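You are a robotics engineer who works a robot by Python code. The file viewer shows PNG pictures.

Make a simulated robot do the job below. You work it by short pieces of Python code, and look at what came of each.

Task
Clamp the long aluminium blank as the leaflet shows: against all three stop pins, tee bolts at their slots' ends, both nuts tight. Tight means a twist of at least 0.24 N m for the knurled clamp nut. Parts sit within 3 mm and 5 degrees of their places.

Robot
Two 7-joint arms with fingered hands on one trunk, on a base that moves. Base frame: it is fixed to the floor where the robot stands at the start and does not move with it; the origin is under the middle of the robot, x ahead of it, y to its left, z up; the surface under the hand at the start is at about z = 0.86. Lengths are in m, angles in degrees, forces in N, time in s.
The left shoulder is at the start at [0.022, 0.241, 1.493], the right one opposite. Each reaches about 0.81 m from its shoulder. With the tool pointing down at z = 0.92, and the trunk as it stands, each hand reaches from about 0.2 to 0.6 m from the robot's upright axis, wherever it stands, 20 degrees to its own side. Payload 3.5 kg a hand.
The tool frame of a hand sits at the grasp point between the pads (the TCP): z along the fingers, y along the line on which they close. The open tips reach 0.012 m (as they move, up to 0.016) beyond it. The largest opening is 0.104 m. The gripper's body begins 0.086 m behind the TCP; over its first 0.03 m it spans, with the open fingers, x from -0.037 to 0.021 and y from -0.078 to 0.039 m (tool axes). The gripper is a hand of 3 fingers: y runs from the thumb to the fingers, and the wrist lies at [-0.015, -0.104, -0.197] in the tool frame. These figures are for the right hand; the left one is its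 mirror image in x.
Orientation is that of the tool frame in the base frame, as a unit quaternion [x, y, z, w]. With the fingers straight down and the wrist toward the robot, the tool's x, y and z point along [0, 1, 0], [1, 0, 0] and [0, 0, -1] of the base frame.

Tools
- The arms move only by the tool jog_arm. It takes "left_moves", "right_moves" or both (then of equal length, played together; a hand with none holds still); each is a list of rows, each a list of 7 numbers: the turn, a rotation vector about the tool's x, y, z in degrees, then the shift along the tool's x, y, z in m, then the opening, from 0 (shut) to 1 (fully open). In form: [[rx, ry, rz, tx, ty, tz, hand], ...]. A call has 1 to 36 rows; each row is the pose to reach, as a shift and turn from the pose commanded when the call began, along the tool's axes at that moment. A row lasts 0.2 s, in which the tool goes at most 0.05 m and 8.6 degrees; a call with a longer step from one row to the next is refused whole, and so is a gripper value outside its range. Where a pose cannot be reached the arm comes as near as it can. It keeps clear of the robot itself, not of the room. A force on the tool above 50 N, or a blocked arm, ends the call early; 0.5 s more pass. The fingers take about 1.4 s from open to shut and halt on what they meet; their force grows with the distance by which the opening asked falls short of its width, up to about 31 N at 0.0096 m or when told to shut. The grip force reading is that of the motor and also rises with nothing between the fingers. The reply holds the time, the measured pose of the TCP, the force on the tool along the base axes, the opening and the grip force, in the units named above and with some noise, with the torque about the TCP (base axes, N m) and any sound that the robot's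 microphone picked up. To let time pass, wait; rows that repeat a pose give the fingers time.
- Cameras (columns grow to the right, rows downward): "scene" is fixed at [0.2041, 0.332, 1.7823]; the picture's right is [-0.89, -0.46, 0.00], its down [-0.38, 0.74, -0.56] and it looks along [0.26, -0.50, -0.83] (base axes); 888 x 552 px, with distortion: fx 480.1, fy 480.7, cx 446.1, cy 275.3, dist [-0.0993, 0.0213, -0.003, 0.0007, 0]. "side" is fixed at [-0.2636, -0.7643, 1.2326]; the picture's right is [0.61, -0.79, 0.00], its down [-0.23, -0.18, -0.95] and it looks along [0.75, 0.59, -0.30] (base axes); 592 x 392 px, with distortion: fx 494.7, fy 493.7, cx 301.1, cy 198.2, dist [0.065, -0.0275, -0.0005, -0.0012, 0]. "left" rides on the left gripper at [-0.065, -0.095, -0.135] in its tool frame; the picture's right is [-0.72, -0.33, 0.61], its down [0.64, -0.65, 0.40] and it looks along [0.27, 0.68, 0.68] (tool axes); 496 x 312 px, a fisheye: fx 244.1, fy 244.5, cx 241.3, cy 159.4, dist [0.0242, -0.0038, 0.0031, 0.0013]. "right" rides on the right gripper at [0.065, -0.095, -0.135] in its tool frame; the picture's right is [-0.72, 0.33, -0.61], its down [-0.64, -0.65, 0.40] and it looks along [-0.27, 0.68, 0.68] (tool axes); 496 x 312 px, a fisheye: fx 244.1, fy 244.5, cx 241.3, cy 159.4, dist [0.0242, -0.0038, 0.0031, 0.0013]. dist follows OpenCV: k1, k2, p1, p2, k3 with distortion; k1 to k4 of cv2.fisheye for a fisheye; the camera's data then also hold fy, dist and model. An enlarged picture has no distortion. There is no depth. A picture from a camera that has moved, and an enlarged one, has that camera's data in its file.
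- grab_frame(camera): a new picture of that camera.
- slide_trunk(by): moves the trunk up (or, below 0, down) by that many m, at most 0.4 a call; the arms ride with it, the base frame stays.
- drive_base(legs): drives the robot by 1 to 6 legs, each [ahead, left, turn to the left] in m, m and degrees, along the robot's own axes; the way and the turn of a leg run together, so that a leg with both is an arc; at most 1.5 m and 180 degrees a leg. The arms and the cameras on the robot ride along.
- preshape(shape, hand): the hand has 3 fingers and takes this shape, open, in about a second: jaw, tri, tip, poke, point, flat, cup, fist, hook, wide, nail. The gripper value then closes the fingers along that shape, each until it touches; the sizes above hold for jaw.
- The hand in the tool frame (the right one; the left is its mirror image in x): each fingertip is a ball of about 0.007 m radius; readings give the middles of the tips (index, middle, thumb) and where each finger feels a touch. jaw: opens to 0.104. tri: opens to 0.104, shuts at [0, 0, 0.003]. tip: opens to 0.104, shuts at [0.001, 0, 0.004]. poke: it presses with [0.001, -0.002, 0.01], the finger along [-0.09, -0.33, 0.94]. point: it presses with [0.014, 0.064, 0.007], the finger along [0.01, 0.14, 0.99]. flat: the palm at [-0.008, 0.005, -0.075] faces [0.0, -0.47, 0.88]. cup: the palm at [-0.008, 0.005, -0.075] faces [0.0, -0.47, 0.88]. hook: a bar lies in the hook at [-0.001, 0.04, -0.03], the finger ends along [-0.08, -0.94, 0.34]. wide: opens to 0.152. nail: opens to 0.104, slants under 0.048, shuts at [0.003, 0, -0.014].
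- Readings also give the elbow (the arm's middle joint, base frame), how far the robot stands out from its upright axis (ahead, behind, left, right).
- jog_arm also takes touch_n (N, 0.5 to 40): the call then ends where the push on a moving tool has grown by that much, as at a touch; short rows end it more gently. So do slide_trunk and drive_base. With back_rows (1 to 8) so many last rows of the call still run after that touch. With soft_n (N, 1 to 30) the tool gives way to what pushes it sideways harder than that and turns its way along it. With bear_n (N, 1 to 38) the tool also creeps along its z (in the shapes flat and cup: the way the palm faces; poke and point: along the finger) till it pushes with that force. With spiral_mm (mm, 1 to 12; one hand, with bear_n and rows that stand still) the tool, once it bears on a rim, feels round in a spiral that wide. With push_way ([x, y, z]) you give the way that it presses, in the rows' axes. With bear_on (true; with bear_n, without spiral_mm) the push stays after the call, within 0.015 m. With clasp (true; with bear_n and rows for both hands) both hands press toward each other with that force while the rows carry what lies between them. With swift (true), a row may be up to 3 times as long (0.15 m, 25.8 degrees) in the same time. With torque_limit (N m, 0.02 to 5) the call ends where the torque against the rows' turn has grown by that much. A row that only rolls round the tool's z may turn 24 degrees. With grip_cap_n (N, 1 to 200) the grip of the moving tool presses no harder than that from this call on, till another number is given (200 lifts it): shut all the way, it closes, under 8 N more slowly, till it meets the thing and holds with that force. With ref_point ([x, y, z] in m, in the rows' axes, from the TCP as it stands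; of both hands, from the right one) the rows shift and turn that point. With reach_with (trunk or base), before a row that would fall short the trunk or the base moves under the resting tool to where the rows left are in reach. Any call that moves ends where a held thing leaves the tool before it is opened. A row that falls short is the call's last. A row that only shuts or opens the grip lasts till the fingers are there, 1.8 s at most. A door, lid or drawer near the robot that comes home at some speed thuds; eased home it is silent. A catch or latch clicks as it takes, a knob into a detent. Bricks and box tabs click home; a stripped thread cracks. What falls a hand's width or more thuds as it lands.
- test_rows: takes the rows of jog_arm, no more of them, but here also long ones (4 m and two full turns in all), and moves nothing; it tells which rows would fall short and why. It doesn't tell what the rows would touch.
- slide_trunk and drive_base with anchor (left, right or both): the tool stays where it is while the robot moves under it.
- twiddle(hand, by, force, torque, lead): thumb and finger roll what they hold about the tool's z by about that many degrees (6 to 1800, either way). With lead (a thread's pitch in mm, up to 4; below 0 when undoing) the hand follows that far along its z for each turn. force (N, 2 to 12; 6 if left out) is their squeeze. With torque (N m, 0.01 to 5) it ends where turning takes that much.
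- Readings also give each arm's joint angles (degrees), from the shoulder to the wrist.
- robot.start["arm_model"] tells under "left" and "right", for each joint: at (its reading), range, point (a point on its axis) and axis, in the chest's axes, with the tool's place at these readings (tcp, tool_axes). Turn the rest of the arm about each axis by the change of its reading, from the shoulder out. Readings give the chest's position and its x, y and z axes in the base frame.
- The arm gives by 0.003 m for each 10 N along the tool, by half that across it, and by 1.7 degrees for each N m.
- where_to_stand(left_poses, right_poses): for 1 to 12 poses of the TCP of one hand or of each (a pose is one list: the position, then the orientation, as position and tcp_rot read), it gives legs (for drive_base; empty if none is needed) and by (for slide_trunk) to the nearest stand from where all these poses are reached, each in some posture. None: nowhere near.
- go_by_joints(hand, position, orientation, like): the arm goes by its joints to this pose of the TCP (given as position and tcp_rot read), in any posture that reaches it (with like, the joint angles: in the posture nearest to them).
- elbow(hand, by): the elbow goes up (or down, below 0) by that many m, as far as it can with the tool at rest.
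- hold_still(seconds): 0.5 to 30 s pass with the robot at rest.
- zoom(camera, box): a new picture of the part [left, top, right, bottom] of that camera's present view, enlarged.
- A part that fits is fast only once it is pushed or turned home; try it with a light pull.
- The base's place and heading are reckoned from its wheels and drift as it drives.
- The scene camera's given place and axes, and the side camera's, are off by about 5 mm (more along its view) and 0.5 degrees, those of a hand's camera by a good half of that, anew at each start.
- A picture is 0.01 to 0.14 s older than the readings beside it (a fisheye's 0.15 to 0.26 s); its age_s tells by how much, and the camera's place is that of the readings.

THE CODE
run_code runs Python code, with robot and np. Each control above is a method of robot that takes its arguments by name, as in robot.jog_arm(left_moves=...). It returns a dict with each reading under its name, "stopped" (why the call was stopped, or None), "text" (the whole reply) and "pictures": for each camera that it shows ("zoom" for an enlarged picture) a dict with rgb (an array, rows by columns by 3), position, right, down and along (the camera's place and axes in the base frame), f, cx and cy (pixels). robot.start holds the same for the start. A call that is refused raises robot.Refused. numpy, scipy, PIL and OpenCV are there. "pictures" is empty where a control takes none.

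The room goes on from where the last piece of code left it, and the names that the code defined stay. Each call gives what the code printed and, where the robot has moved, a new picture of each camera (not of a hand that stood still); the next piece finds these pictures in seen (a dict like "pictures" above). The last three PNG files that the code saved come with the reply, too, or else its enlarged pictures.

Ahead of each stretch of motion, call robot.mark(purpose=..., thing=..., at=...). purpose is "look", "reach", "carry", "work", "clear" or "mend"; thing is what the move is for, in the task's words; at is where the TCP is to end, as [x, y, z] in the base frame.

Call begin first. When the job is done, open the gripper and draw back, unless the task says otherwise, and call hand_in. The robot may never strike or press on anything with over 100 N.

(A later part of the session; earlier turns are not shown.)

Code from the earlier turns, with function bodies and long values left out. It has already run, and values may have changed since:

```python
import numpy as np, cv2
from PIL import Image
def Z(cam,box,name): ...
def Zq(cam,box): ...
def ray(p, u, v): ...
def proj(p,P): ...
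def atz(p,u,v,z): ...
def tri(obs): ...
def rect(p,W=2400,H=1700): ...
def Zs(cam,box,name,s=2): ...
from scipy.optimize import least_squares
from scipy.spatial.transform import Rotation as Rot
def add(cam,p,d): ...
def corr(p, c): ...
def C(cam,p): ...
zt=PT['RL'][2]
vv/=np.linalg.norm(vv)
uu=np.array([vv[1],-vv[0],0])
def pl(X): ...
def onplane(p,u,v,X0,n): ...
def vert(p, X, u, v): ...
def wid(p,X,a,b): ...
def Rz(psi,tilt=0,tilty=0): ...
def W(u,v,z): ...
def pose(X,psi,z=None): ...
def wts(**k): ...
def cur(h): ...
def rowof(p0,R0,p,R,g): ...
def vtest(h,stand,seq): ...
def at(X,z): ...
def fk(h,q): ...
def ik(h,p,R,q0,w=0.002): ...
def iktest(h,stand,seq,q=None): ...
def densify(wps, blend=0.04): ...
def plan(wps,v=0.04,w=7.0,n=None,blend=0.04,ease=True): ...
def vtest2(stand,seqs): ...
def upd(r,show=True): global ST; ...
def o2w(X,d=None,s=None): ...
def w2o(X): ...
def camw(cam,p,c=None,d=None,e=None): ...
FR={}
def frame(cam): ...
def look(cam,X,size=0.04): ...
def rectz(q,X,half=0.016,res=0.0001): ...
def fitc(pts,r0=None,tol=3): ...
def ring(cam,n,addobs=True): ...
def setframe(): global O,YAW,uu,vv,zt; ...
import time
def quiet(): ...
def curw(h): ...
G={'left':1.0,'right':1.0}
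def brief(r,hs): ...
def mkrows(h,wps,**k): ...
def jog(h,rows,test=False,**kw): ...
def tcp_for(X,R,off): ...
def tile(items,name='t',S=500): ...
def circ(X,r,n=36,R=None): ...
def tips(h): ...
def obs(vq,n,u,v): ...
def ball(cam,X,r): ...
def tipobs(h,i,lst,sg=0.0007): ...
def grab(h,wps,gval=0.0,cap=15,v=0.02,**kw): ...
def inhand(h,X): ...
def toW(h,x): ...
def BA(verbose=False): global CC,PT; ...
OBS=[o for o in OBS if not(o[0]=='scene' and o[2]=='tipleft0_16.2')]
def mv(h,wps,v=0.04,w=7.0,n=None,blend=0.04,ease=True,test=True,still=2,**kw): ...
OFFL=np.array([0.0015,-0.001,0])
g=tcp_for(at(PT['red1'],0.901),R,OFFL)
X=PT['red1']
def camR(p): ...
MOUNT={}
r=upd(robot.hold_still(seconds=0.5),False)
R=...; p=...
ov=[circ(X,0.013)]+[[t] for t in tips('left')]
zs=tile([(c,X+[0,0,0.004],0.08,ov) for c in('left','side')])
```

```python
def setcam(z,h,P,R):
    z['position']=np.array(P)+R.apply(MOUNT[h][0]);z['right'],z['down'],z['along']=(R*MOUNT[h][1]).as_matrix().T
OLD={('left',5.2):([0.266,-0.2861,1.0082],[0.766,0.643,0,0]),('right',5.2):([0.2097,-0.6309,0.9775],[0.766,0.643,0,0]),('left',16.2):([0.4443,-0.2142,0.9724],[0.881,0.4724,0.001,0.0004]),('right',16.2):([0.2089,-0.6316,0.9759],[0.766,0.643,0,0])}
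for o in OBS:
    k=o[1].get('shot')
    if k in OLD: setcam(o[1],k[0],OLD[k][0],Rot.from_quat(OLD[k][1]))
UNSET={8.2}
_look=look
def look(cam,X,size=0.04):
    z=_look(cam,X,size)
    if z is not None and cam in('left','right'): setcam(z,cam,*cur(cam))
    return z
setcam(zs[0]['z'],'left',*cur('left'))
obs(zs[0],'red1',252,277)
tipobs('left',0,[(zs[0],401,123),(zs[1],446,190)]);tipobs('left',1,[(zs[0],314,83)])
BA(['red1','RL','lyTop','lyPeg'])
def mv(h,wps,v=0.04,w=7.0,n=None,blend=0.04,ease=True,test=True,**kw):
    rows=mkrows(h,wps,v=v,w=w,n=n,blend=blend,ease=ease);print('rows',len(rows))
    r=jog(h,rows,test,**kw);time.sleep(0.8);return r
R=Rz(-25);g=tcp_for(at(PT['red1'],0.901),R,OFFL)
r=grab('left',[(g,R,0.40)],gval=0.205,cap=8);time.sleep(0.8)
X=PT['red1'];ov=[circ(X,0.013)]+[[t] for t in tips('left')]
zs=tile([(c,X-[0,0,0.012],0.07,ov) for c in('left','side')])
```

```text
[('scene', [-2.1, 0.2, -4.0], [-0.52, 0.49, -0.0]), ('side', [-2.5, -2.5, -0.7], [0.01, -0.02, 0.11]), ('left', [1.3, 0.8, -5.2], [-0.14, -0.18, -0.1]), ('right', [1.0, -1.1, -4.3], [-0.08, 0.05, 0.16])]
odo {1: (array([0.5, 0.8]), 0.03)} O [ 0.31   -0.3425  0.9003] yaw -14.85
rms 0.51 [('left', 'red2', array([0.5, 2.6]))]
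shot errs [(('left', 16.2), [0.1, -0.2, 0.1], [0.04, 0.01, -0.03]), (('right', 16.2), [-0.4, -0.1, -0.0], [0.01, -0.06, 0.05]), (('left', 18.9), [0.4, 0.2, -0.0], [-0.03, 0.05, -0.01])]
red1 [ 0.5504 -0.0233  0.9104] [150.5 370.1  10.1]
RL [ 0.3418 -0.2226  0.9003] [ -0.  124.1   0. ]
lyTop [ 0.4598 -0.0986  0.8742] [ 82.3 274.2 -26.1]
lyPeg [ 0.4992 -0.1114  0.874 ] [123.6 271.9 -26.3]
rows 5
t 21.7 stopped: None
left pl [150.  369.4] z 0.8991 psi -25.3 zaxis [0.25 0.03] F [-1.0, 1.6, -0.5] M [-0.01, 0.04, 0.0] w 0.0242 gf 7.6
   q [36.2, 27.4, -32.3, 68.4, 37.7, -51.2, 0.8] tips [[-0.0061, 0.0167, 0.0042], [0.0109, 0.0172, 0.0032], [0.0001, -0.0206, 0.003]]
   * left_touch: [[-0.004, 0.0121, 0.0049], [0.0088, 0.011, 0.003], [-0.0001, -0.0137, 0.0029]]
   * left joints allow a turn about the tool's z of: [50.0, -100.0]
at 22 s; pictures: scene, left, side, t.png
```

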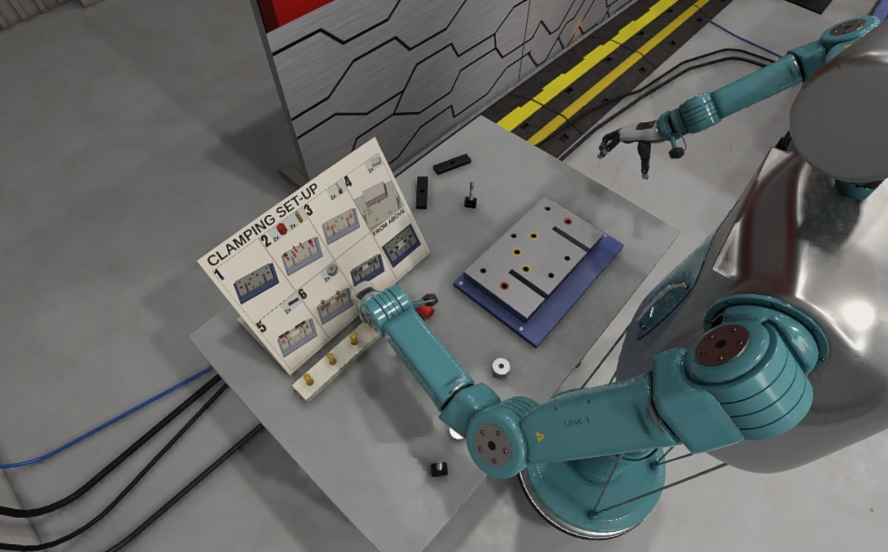

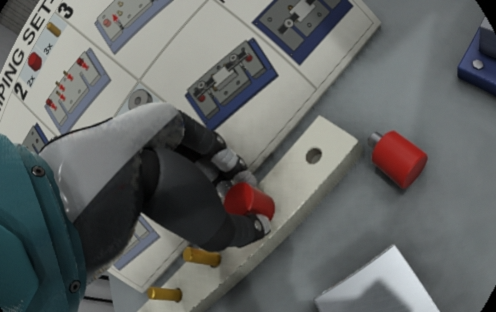

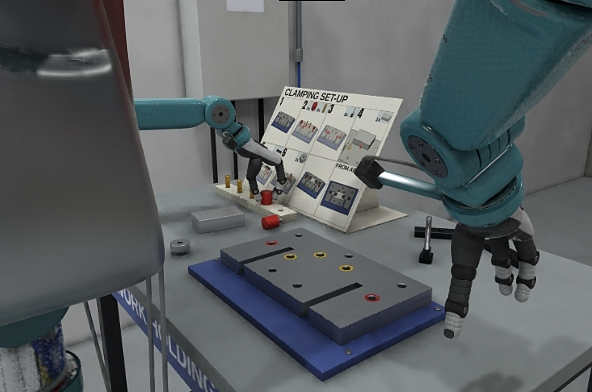

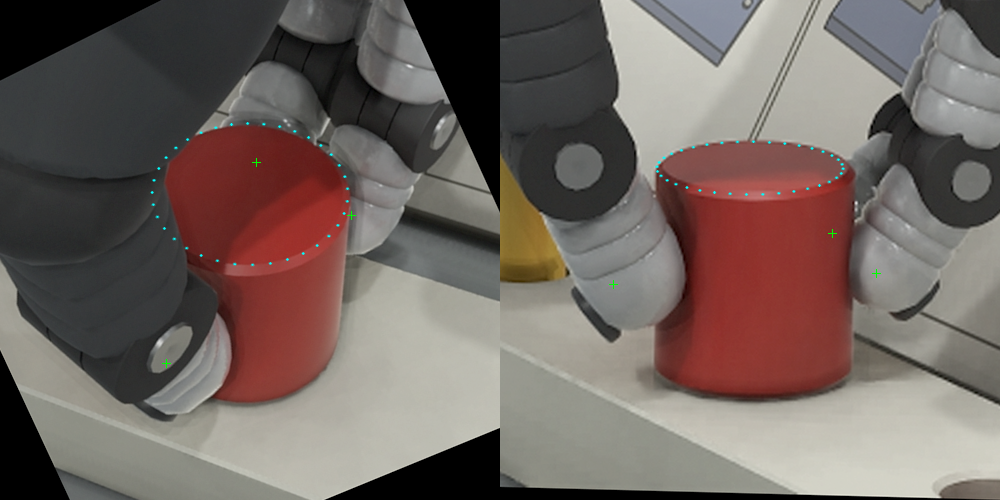

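```python
off=inhand('left',PT['red1']);print(off)
p0,R0=curw('left')
robot.mark(purpose='carry',thing='red heel post',at=w2o(at(PT['RR'],0.92)).tolist())
r=mv('left',[(p0+[0,0,0.018],R0,G['left'])],v=0.008)
X=toW('left',off);ov=[circ(X,0.013),circ(X-[0,0,.029],0.014),circ(X-[0,0,.0415],0.006,16)]+[[t] for t in tips('left')]
zs=tile([(c,X-[0,0,0.018],0.07,ov) for c in('left','side')])
```

```text
[ 0.0009  0.0004 -0.0113]
rows 5
t 23.2 stopped: None
left pl [152.4 368.7] z 0.9179 psi -25.3 zaxis [0.35 0.09] F [0.3, 0.7, -1.5] M [0.02, 0.02, -0.05] w 0.0222 gf 4.9
   q [36.7, 28.4, -31.9, 71.6, 37.7, -54.2, 2.1] tips [[-0.0061, 0.0167, 0.0042], [0.0106, 0.017, 0.0036], [-0.0006, -0.0186, 0.0025]]
   * left_touch: [[-0.0041, 0.0126, 0.0049], [0.0089, 0.0115, 0.0029], [0.0002, -0.0143, 0.0034]]
   * left joints allow a turn about the tool's z of: [50.0, -100.0]
at 23 s; pictures: scene, left, side, t.png
```

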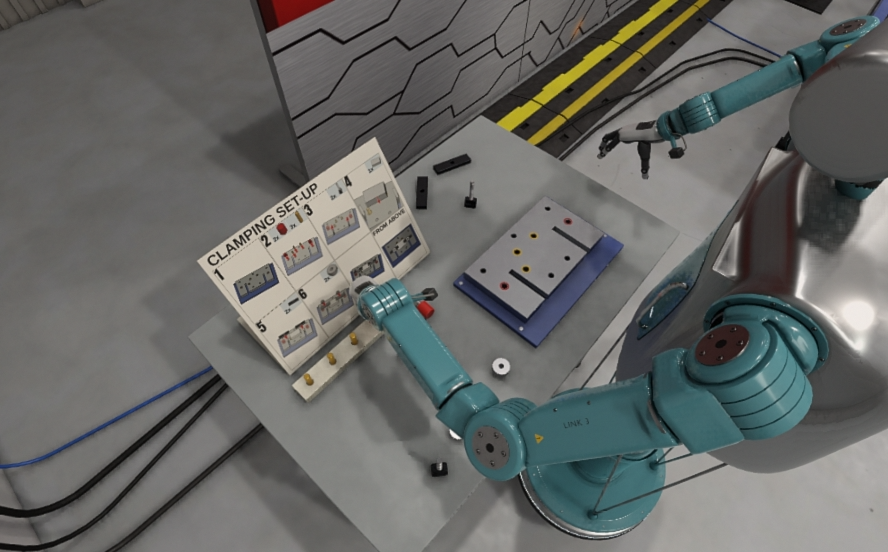

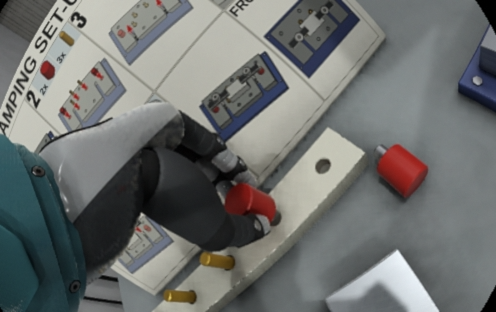

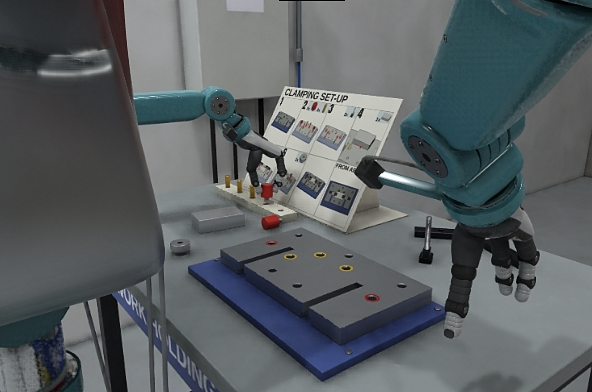

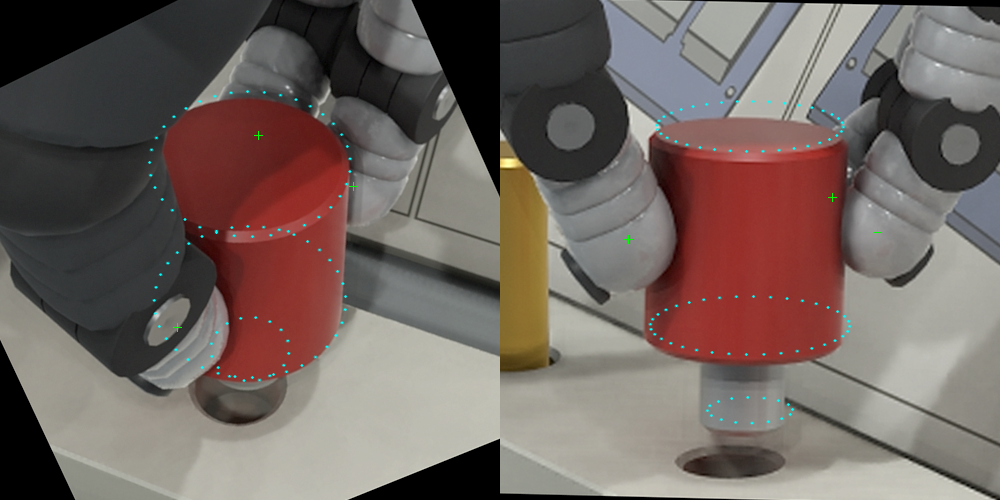

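```python
r=upd(robot.hold_still(seconds=1.0),False);brief(r,['left'])
X=toW('left',off);ov=[circ(X,0.013),circ(X-[0,0,.029],0.014),circ(X-[0,0,.0415],0.006,16)]+[[t] for t in tips('left')]
zs=tile([(c,X-[0,0,0.018],0.07,ov) for c in('left','side','scene')])
```

```text
t 24.2 stopped: None
left pl [152.4 369. ] z 0.9178 psi -25.3 zaxis [0.35 0.09] F [-0.1, -0.6, -1.0] M [0.02, 0.0, 0.0] w 0.0224 gf 4.0
   q [36.7, 28.5, -31.9, 71.6, 37.7, -54.2, 2.0] tips [[-0.0061, 0.0167, 0.0042], [0.0106, 0.017, 0.0036], [-0.0003, -0.0206, 0.003]]
   * left_mean force: [-0.02, -0.14, -1.7]
   * left_touch: [[-0.0044, 0.0121, 0.0039], [0.0094, 0.0117, 0.0033], [-0.0005, -0.0142, 0.0032]]
   * right_mean force: [-0.5, 0.0, 0.02]
at 24 s; pictures: scene, side, t.png
```

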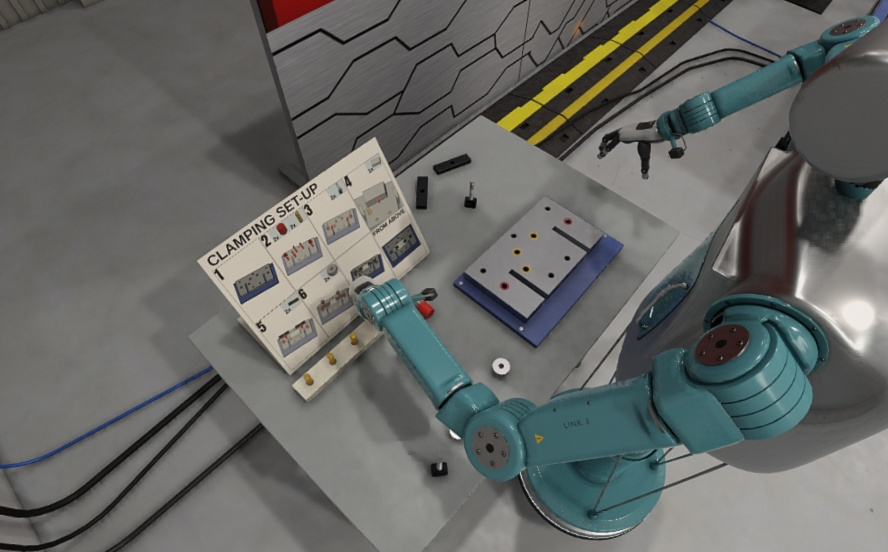

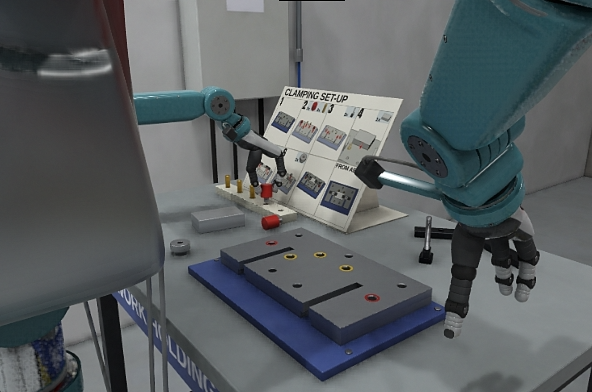

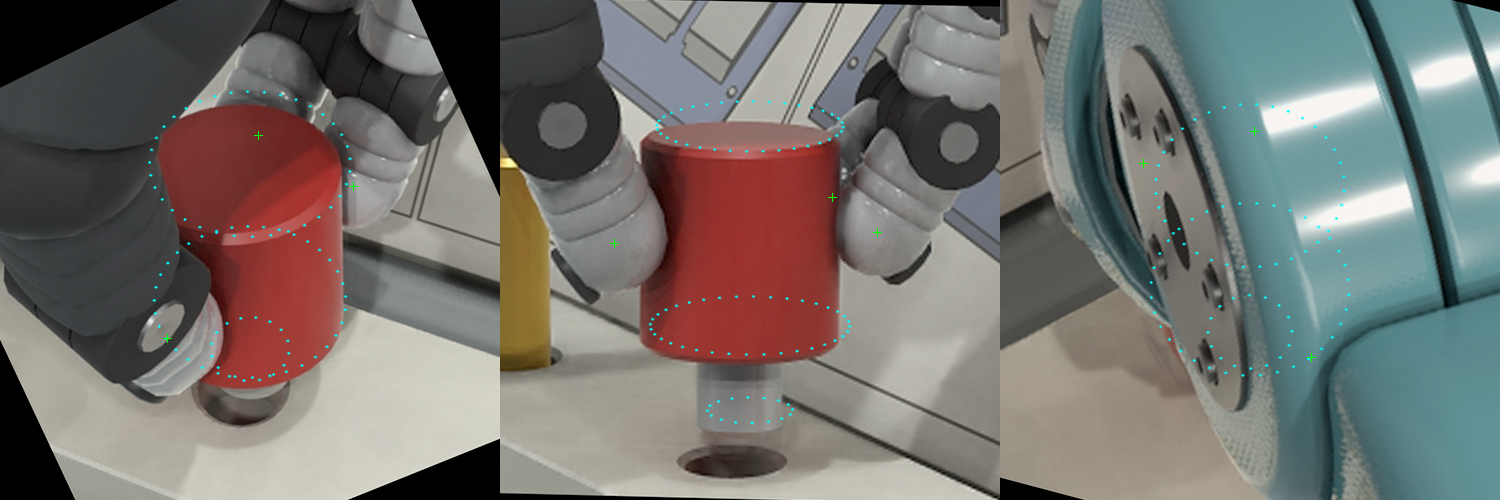

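```python
ims=[]
for i in range(3):
    r=upd(robot.hold_still(seconds=0.5),False);print(r['clock'],r['left_grip_width'],r['left_grip_force'],r['left_fingertips'],r.get('left_touch'))
    zz=tile([('side',X-[0,0,0.018],0.07,ov)],'q');ims.append(np.array(Image.open('q.png')))
Image.fromarray(np.hstack(ims)).save('q.png')
```

```text
24.7 0.0229 4.1 [[-0.0061, 0.0167, 0.0042], [0.0108, 0.0171, 0.0026], [-0.0003, -0.0206, 0.003]] [[-0.0041, 0.0125, 0.0041], [0.0085, 0.0124, 0.0026], [0.0001, -0.0144, 0.002]]
25.2 0.0229 4.1 [[-0.0061, 0.0167, 0.0042], [0.0108, 0.0171, 0.0026], [-0.0003, -0.0206, 0.003]] [[-0.0037, 0.0119, 0.0038], [0.0086, 0.0117, 0.0029], [0.0003, -0.0137, 0.0029]]
25.7 0.0229 3.9 [[-0.0061, 0.0167, 0.0042], [0.0108, 0.0171, 0.0026], [-0.0003, -0.0206, 0.003]] [[-0.0043, 0.0117, 0.0043], [0.0086, 0.0126, 0.0032], [0.0001, -0.0141, 0.0026]]
at 26 s; pictures: scene, side, q.png
```

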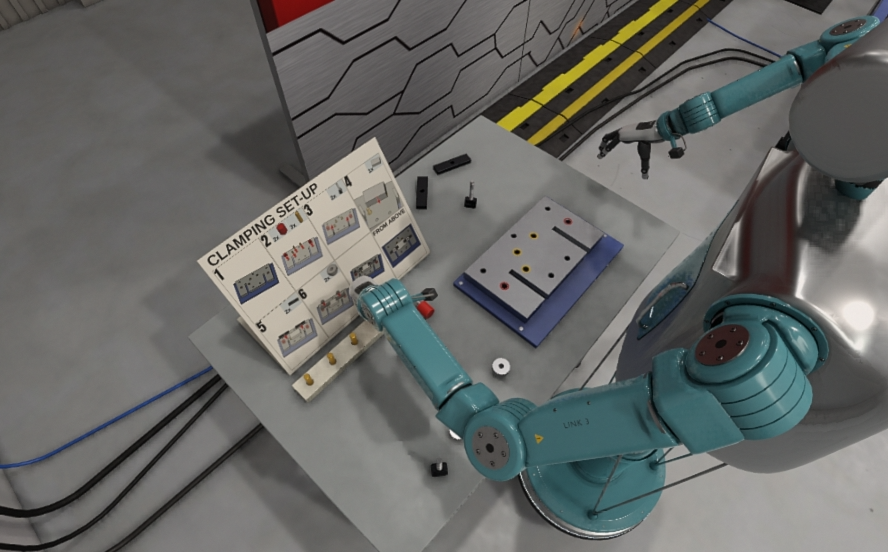

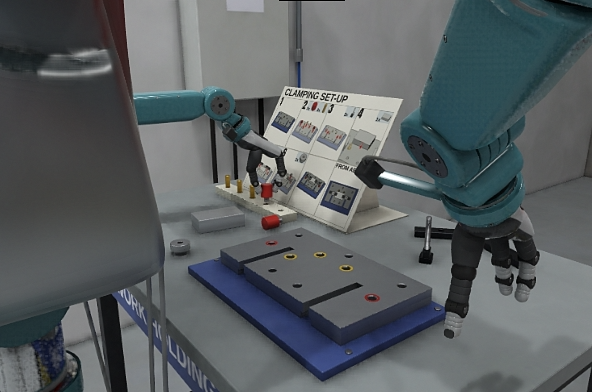

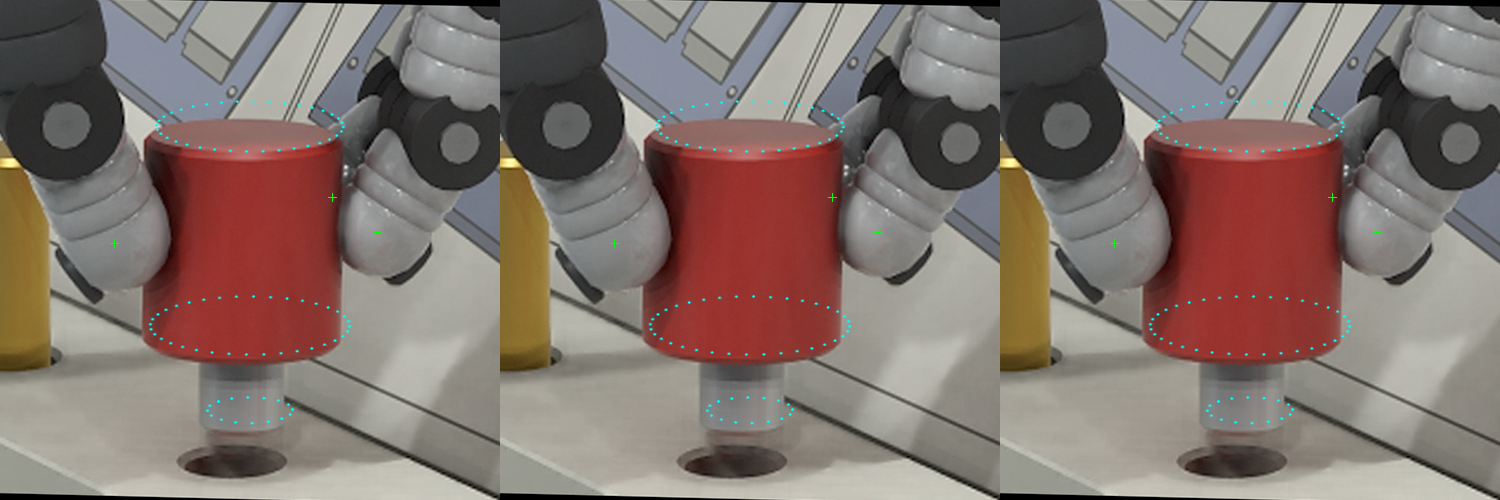

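```python
from scipy.spatial import ConvexHull
from skimage import measure
```

```text
Traceback (most recent call last):
  File "code36", line 3, in <module>
    from skimage import measure
ModuleNotFoundError: No module named 'skimage'
at 26 s; pictures: none, as the robot has not moved
```

```python
def colmask(vq,kind):
    f=cv2.GaussianBlur(vq['rgb'],(0,0),1.0).astype(float)+1;r,g,b=f[...,0],f[...,1],f[...,2]
    if kind=='red': m=(r-np.maximum(g,b))/r>0.27;m&=(g-b)<0.35*(r-b)
    elif kind=='gold': m=((r-b)/r>0.33)&((g-b)>0.4*(r-b))
    return m.astype(np.uint8)
def lathe(prof,n=48):
    return np.concatenate([circ([0,0,z],r,n) for r,z in prof])
MODEL={'red':lathe([(0.0128,0),(0.014,-0.0012),(0.014,-0.0288),(0.0128,-0.030)])}
def axR(a): return Rot.from_rotvec([-a[1],a[0],0])
def fitpose(vqs,kind,X0,a0=(0,0),R0=None,model=None,name='fit',fixz=None,fixa=False,excl=None):
    M=MODEL[model or kind];R0=Rot.identity() if R0 is None else R0;data=[]
    for vq in vqs:
        if vq is None: continue
        m=colmask(vq,kind)
        if excl is not None:
            for poly in excl: cv2.fillConvexPoly(m,cv2.convexHull(proj(vq,poly).astype(np.int32)),0)
        cs_=cv2.findContours(m,cv2.RETR_EXTERNAL,cv2.CHAIN_APPROX_NONE)[0]
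        cs_=[c[:,0] for c in cs_ if len(c)>40]
        if not cs_: continue
        pts=np.concatenate(cs_).astype(float)[::3];S=m.shape[0]
        pts=pts[(pts.min(1)>2)&(pts.max(1)<S-3)]
        data.append((vq,pts,np.linalg.norm(X0-vq['position'])/vq['f']*1000))
    def verts(x): return X0+x[:3]/1000+(axR(np.radians(x[3:]))*R0).apply(M)
    def f(x):
        V=verts(x);o=[]
        for vq,pts,s in data:
            e=ConvexHull(proj(vq,V)).equations;o.append(((pts@e[:,:2].T+e[:,2]).max(1)+0.5)*s)
        o.append((x[3:]-a0)*(100 if fixa else 0.03))
        if fixz is not None: o.append([(X0[2]*1000+x[2]-fixz*1000)*20])
        return np.concatenate(o)
    x=np.r_[0,0,0,a0].astype(float)
    for sc in(1.0,0.4,0.15): x=least_squares(f,x,loss='cauchy',f_scale=sc,diff_step=None).x
    r=f(x);ims=[]
    for vq,pts,s in data:
        im=vq['rgb'].copy();uv=proj(vq,verts(x));hv=uv[ConvexHull(uv).vertices]
        cv2.polylines(im,[(hv*16).astype(np.int32)],True,(0,255,255),1,cv2.LINE_AA,4);ims.append(im)
    Image.fromarray(np.hstack(ims)).save(name+'.png')
    Xn=X0+x[:3]/1000;ax=(axR(np.radians(x[3:]))*R0).apply([0,0,1.])
    print('fit top',pl(Xn).round(2),'shift',x[:3].round(2),'tilt(u,v)',np.degrees([ax@uu,ax@vv]).round(2),'inl',(np.abs(r)<0.25).mean().round(2))
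    return Xn,ax
zs=tile([(c,X-[0,0,0.018],0.07) for c in('left','side')],'fit')
Xf,ax=fitpose(zs,'red',X)
```

```text
fit top [153.62 371.87  26.7 ] shift [ 1.3   1.87 -2.1 ] tilt(u,v) [4.28 4.35] inl 0.42
at 26 s; pictures: fit.png
```

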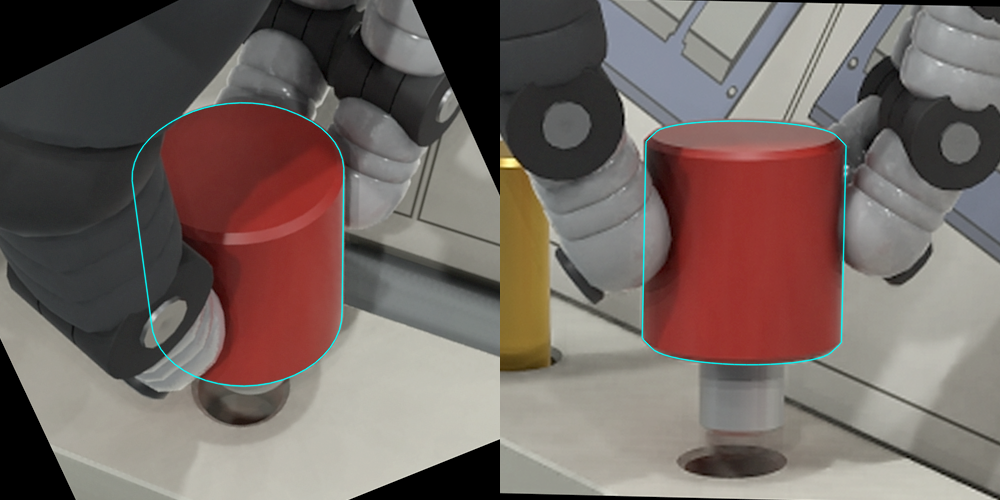

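```python
def upright(h,ax,psi):
    # tool orientation with heading psi that brings the held axis to the vertical
    p,R=curw(h);a=R.inv().apply(ax);Rn=Rz(psi)
    Q,_=Rot.align_vectors([[0,0,1.]],[Rn.apply(a)]);return Q*Rn
off=inhand('left',Xf);p0,R0=curw('left');R=upright('left',ax,-50)
g=tcp_for(at(PT['RR'],zt+0.005+0.042),R,off)
robot.mark(purpose='carry',thing='red heel post',at=w2o(g-[0,0,0.017]).tolist())
r=mv('left',[(at(p0,0.955),R0,G['left'],(0.03,0.08)),(at(g,0.955),R,G['left'],(0.08,0.015)),(g,R,G['left'])],v=0.028)
X=toW('left',off)
zs=tile([(c,X-[0,0,0.022],0.08) for c in('left','side','scene')],'fit')
Xf,ax=fitpose(zs[:2],'red',X);print('hole',pl(PT['RR']))
```

```text
rows 22
t 30.5 stopped: None
left pl [  -1.1 -126.2] z 0.9389 psi -50.1 zaxis [6.43 0.4 ] F [0.6, -0.2, -1.2] M [0.0, -0.02, -0.01] w 0.0204 gf 1.9
   q [49.8, -15.3, -86.0, 70.0, 12.2, -64.8, 50.4] tips [[-0.0061, 0.0167, 0.0042], [0.0109, 0.017, 0.003], [0.0001, -0.0213, 0.0024]]
   * left_touch: [[-0.004, 0.011, 0.0039], [0.008, 0.0119, 0.0022], [0.0002, -0.014, 0.0039]]
   * left joints allow a turn about the tool's z of: [70.0, -10.0]
fit top [   0.67 -123.98   46.98] shift [ 0.43  0.18 -1.09] tilt(u,v) [0.38 3.16] inl 0.42
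hole [  -0.     -124.1071   -0.0364]
at 30 s; pictures: scene, left, side, fit.png
```

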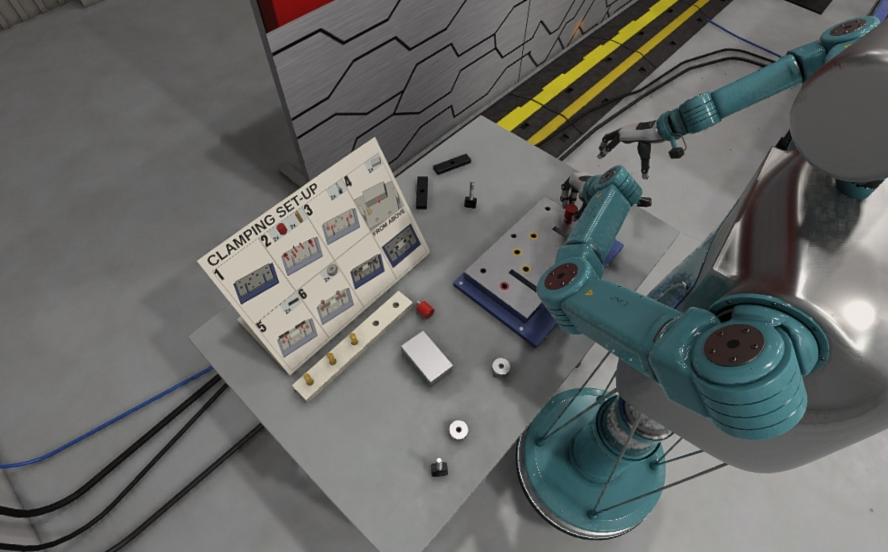

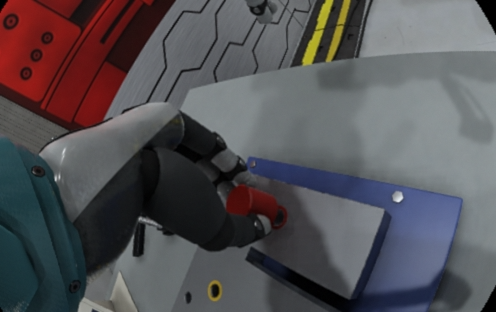

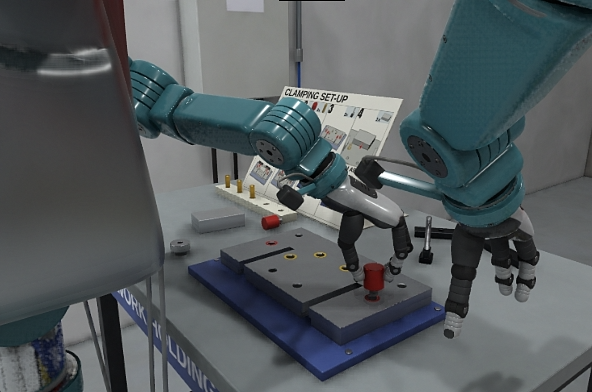

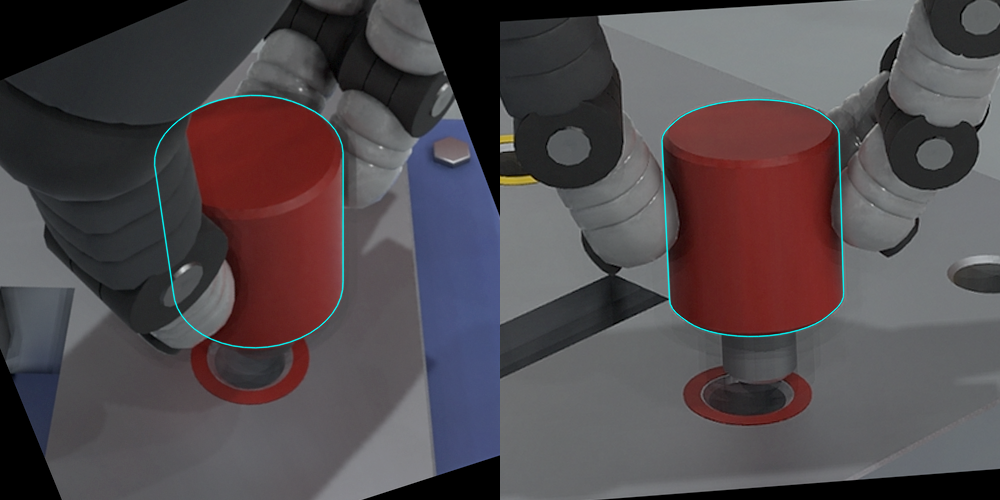

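```python
def align(h,Xtop,ax):
    p,R=curw(h);Q,_=Rot.align_vectors([[0,0,1.]],[ax]);return Q*R,inhand(h,Xtop)
R,off=align('left',Xf,ax)
g1=tcp_for(at(PT['RR'],zt+0.0025+0.042),R,off);g2=tcp_for(at(PT['RR'],zt+0.029),R,off)
rows=mkrows('left',[(g1,R,G['left'],0.001),(g2,R,G['left'])],v=0.004,w=2)
r=jog('left',rows,touch_n=4);time.sleep(0.8)
X=toW('left',off);print('top expected',pl(X))
zs=tile([(c,X-[0,0,0.018],0.08) for c in('left','side','scene')],'fit')
Xf,ax=fitpose(zs[:2],'red',X)
```

```text
t 31.9 stopped: stopped in row 5 (left hand): the force on the tool changed by as much as was asked; the commanded pose now lies on the row's line, as far along as the tool got
left pl [  -0.4 -125.9] z 0.9372 psi -50.0 zaxis [7.15 3.1 ] F [-0.1, 0.1, -1.2] M [-0.04, 0.03, -0.01] w 0.0211 gf 1.9
   q [50.1, -17.3, -86.4, 67.7, 12.4, -66.8, 49.1] tips [[-0.0061, 0.0167, 0.0042], [0.0109, 0.017, 0.003], [0.0001, -0.0213, 0.0024]]
   * left_touch: [[-0.0036, 0.0106, 0.0051], [0.0087, 0.0117, 0.0026], [-0.0009, -0.0147, 0.0025]]
   * left joints allow a turn about the tool's z of: [70.0, 0.0]
   * stopped in row 5 (left hand): the force on the tool changed by as much as was asked; the commanded pose now lies on the row's line, as far along as the tool got
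top expected [   1.4085 -124.0828   45.3725]
fit top [   1.28 -121.54   41.57] shift [ 0.53  2.49 -3.8 ] tilt(u,v) [3.4  7.93] inl 0.38
at 32 s; pictures: scene, side, fit.png
```

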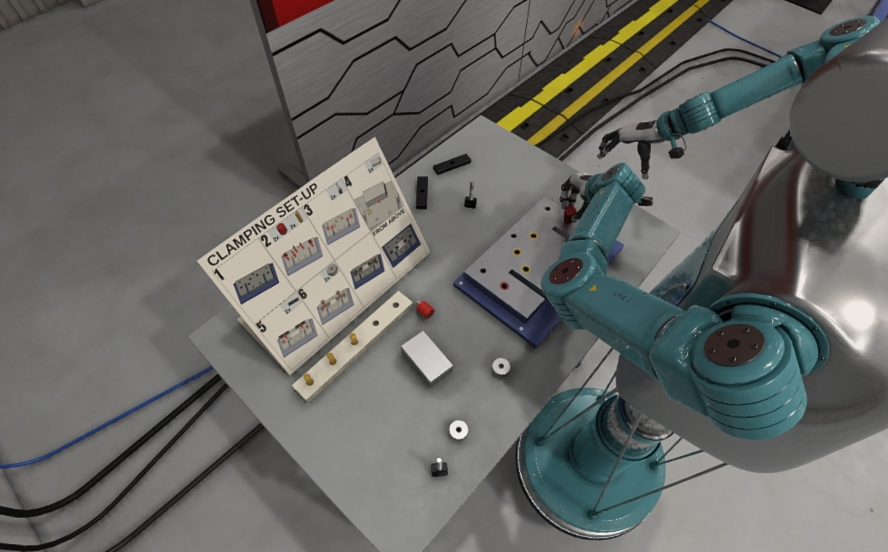

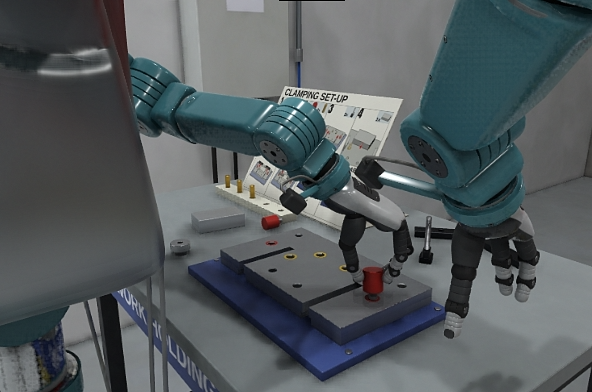

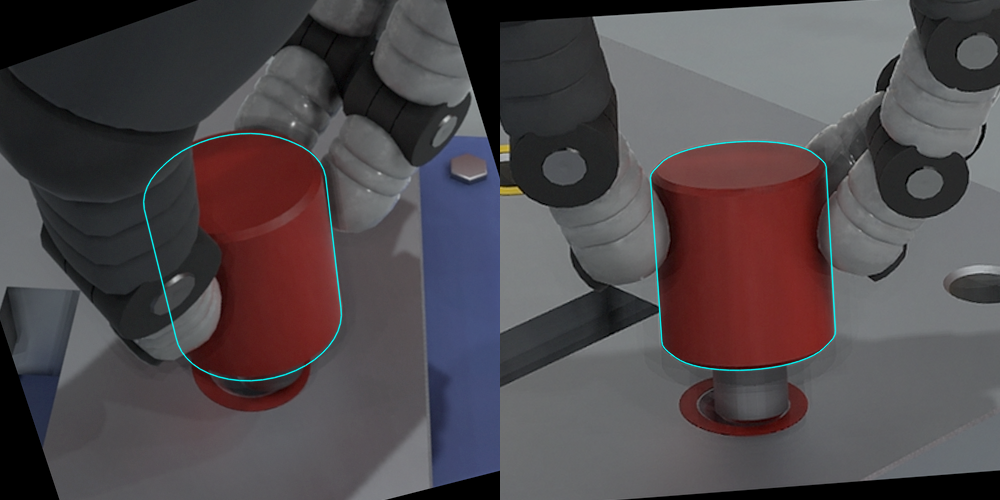

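```python
r=jog('left',[[0,0,0,0,0,0,0.0]],grip_cap_n=7);time.sleep(0.8)
zs=tile([(c,Xf-[0,0,0.018],0.08) for c in('left','side','scene')],'t')
Xf,ax=fitpose(zs[:2],'red',Xf)
R,off=align('left',Xf,ax)
for dpsi in(0,-10,-20):
    Rn=Rot.from_euler('z',dpsi,degrees=True)*R
    g1=tcp_for(at(PT['RR'],zt+0.002+0.042),Rn,off);g2=tcp_for(at(PT['RR'],zt+0.029),Rn,off)
    print(robot.test_rows(left_moves=mkrows('left',[(g1,Rn,0,0.001),(g2,Rn,0)],v=0.004,w=2))['text'].split('\n')[0])
```

```text
t 32.5 stopped: None
left pl [  -0.3 -126.1] z 0.9375 psi -50.0 zaxis [7.29 3.03] F [0.7, 0.1, -1.5] M [0.01, -0.01, 0.0] w 0.0204 gf 7.3
   q [50.1, -17.3, -86.4, 67.7, 12.4, -66.8, 49.1] tips [[-0.0058, 0.0152, 0.0035], [0.0109, 0.017, 0.003], [-0.0002, -0.0194, 0.0038]]
   * left_mean force: [-0.22, 0.3, -1.78]
   * left_touch: [[-0.0037, 0.0112, 0.0038], [0.0082, 0.0118, 0.0031], [0.0, -0.0143, 0.0032]]
   * right_mean force: [-0.15, -0.28, 0.02]
   * left joints allow a turn about the tool's z of: [70.0, 0.0]
fit top [   2.21 -121.68   41.9 ] shift [ 0.86 -0.37  0.33] tilt(u,v) [4.79 8.14] inl 0.36
left hand would fall short: row 7, 8, 9, 10, 11 (row 7: the arm would meet the robot's body; short by 0.004 m and 1.0 degrees; the last pose is in reach with the trunk moved by -0.05 m; with reach_with the robot looks for a place from which the rows are in reach)
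every row is in reach
every row is in reach
at 32 s; pictures: scene, side, t.png, fit.png
```

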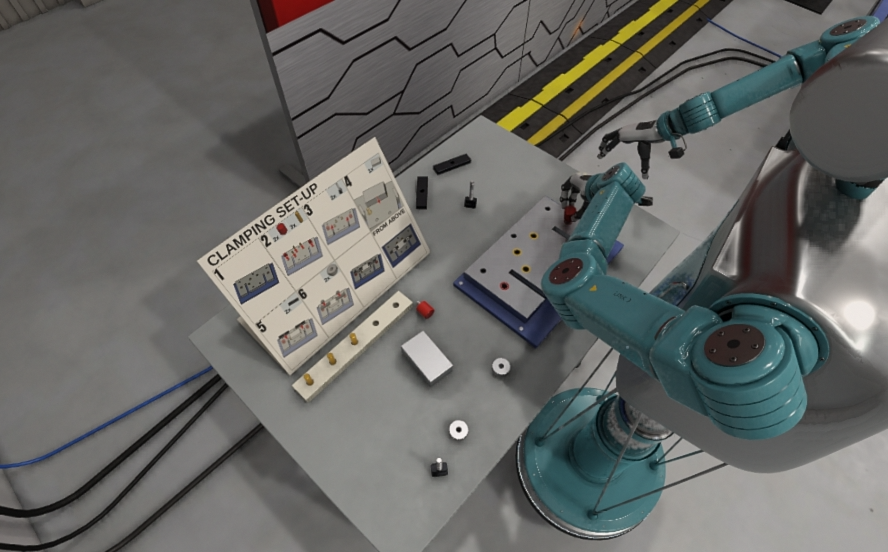

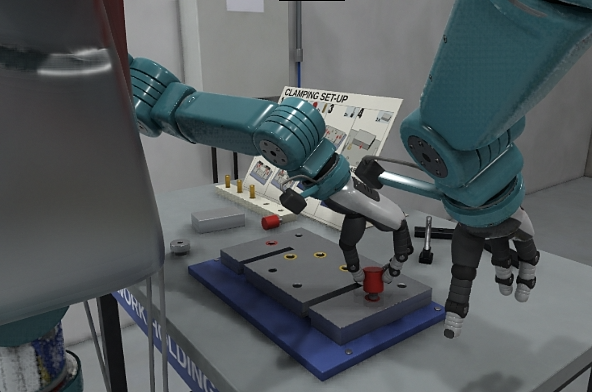

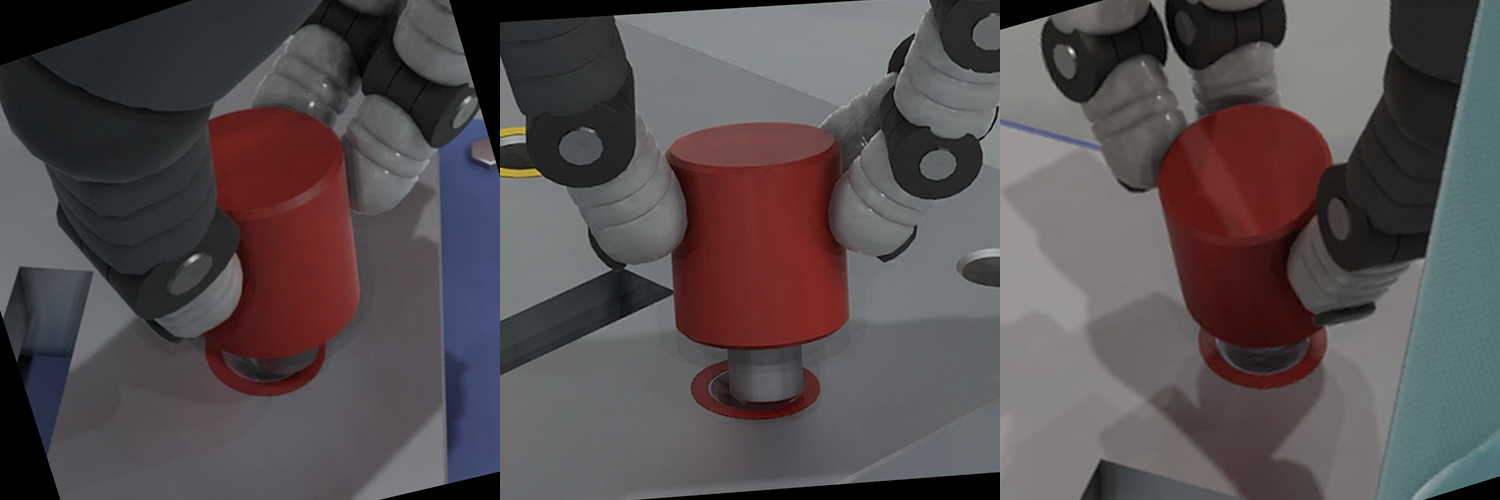

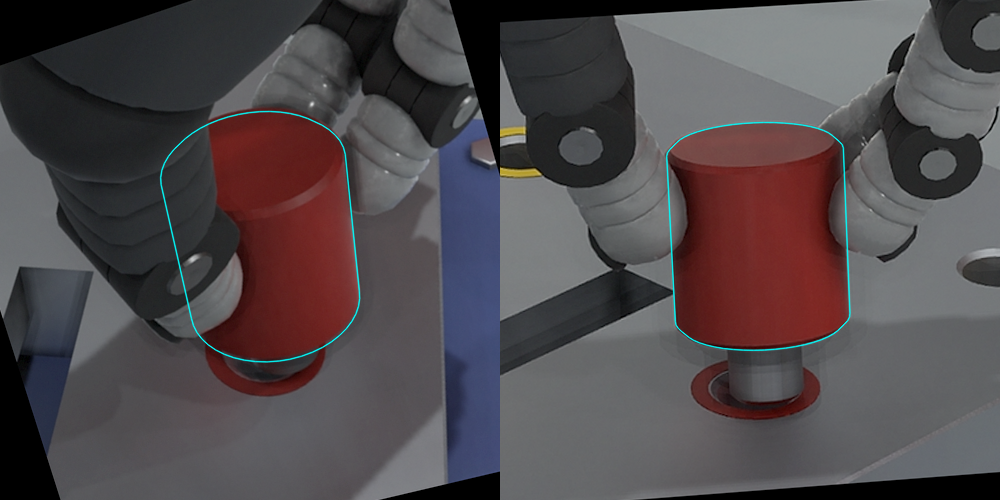

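```python
Xf,ax=fitpose(zs,'red',Xf)
R,off=align('left',Xf,ax);Rn=Rot.from_euler('z',-12,degrees=True)*R
g1=tcp_for(at(PT['RR'],zt+0.002+0.042),Rn,off)
r=mv('left',[(g1,Rn,0)],v=0.003,w=3)
X=toW('left',off)
zs=tile([(c,X-[0,0,0.022],0.08) for c in('left','side','scene')],'fit')
Xf,ax=fitpose(zs,'red',X);print('peg end',pl(Xf-0.042*ax),'hole',pl(PT['RR']))
```

```text
fit top [   2.33 -121.66   41.89] shift [ 0.12 -0.01 -0.01] tilt(u,v) [5.2  8.23] inl 0.4
rows 8
t 34.4 stopped: None
left pl [  -3.1 -127.9] z 0.9398 psi -62.6 zaxis [16.3  6.7] F [0.7, -0.1, -1.6] M [0.0, 0.02, 0.02] w 0.0196 gf 7.1
   q [52.6, -18.3, -91.6, 68.2, 12.7, -66.0, 39.3] tips [[-0.0058, 0.0152, 0.0035], [0.0109, 0.017, 0.003], [-0.0002, -0.0194, 0.0038]]
   * left_touch: [[-0.0043, 0.0127, 0.0039], [0.0086, 0.0122, 0.0028], [-0.0003, -0.0139, 0.0032]]
   * left joints allow a turn about the tool's z of: [50.0, 0.0]
fit top [  -0.7  -124.91   44.58] shift [-0.45  0.08 -0.45] tilt(u,v) [ 0.06 -0.25] inl 0.33
peg end [  -0.7475 -124.7275    2.5781] hole [  -0.     -124.1071   -0.0364]
at 34 s; pictures: scene, left, side, fit.png
```

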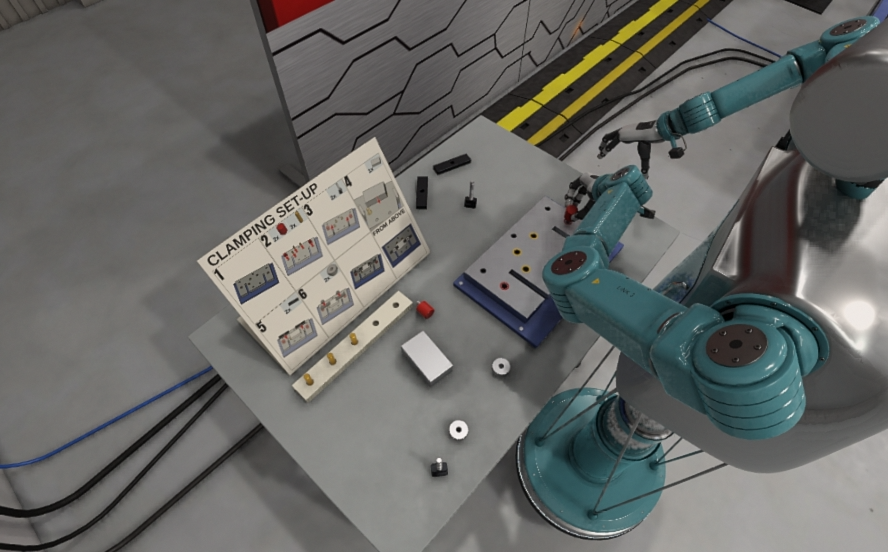

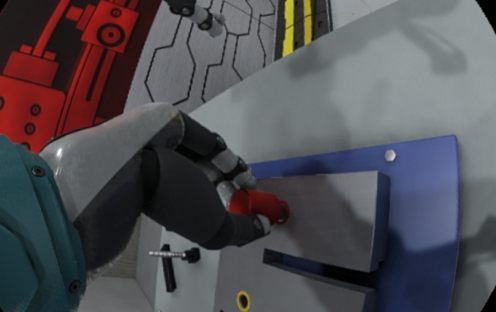

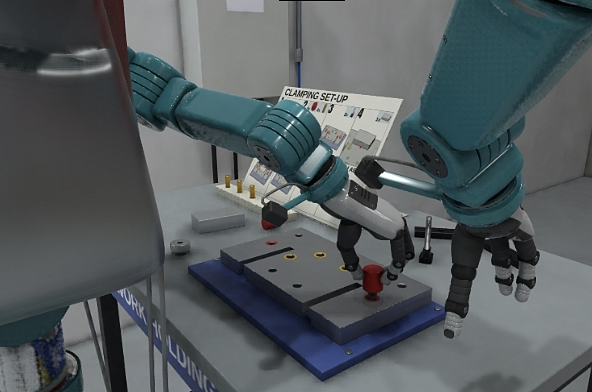

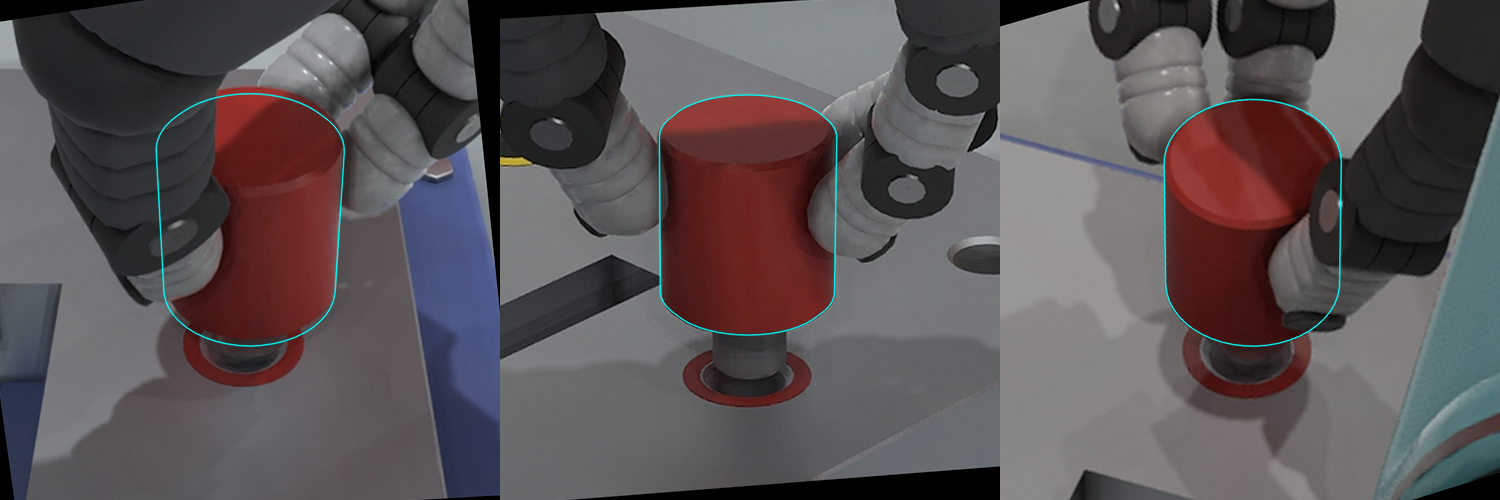

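```python
p0,R0=curw('left');dxy=at(PT['RR']-(Xf-0.042*ax),0)
rows=mkrows('left',[(p0+dxy-[0,0,0.002],R0,0,0.0005),(p0+dxy-[0,0,0.0165],R0,0)],v=0.004)
print(robot.test_rows(left_moves=rows)['text'].split('\n')[0])
off=inhand('left',Xf)
r=jog('left',rows,touch_n=6);time.sleep(0.8)
X=toW('left',off);print('top expected',pl(X))
zs=tile([(c,X-[0,0,0.018],0.08) for c in('left','side','scene')],'fit')
Xf,ax=fitpose(zs[1:],'red',X)
```

```text
every row is in reach
t 36.1 stopped: None
left pl [  -3.3 -126.4] z 0.9246 psi -62.6 zaxis [16.2   6.68] F [0.1, 0.5, 1.6] M [0.03, 0.0, -0.01] w 0.0196 gf 6.8
   q [51.2, -18.5, -92.3, 65.7, 11.5, -63.6, 39.7] tips [[-0.0058, 0.0152, 0.0035], [0.0109, 0.017, 0.003], [-0.0002, -0.0194, 0.0038]]
   * left_touch: [[-0.0045, 0.012, 0.0041], [0.0086, 0.0122, 0.003], [0.0007, -0.0141, 0.003]]
   * left joints allow a turn about the tool's z of: [50.0, 0.0]
top expected [  -0.8856 -123.4048   29.3705]
fit top [   0.07 -123.81   30.07] shift [ 0.82 -0.63  0.7 ] tilt(u,v) [-0.04 -0.16] inl 0.44
at 36 s; pictures: scene, left, side, fit.png
```

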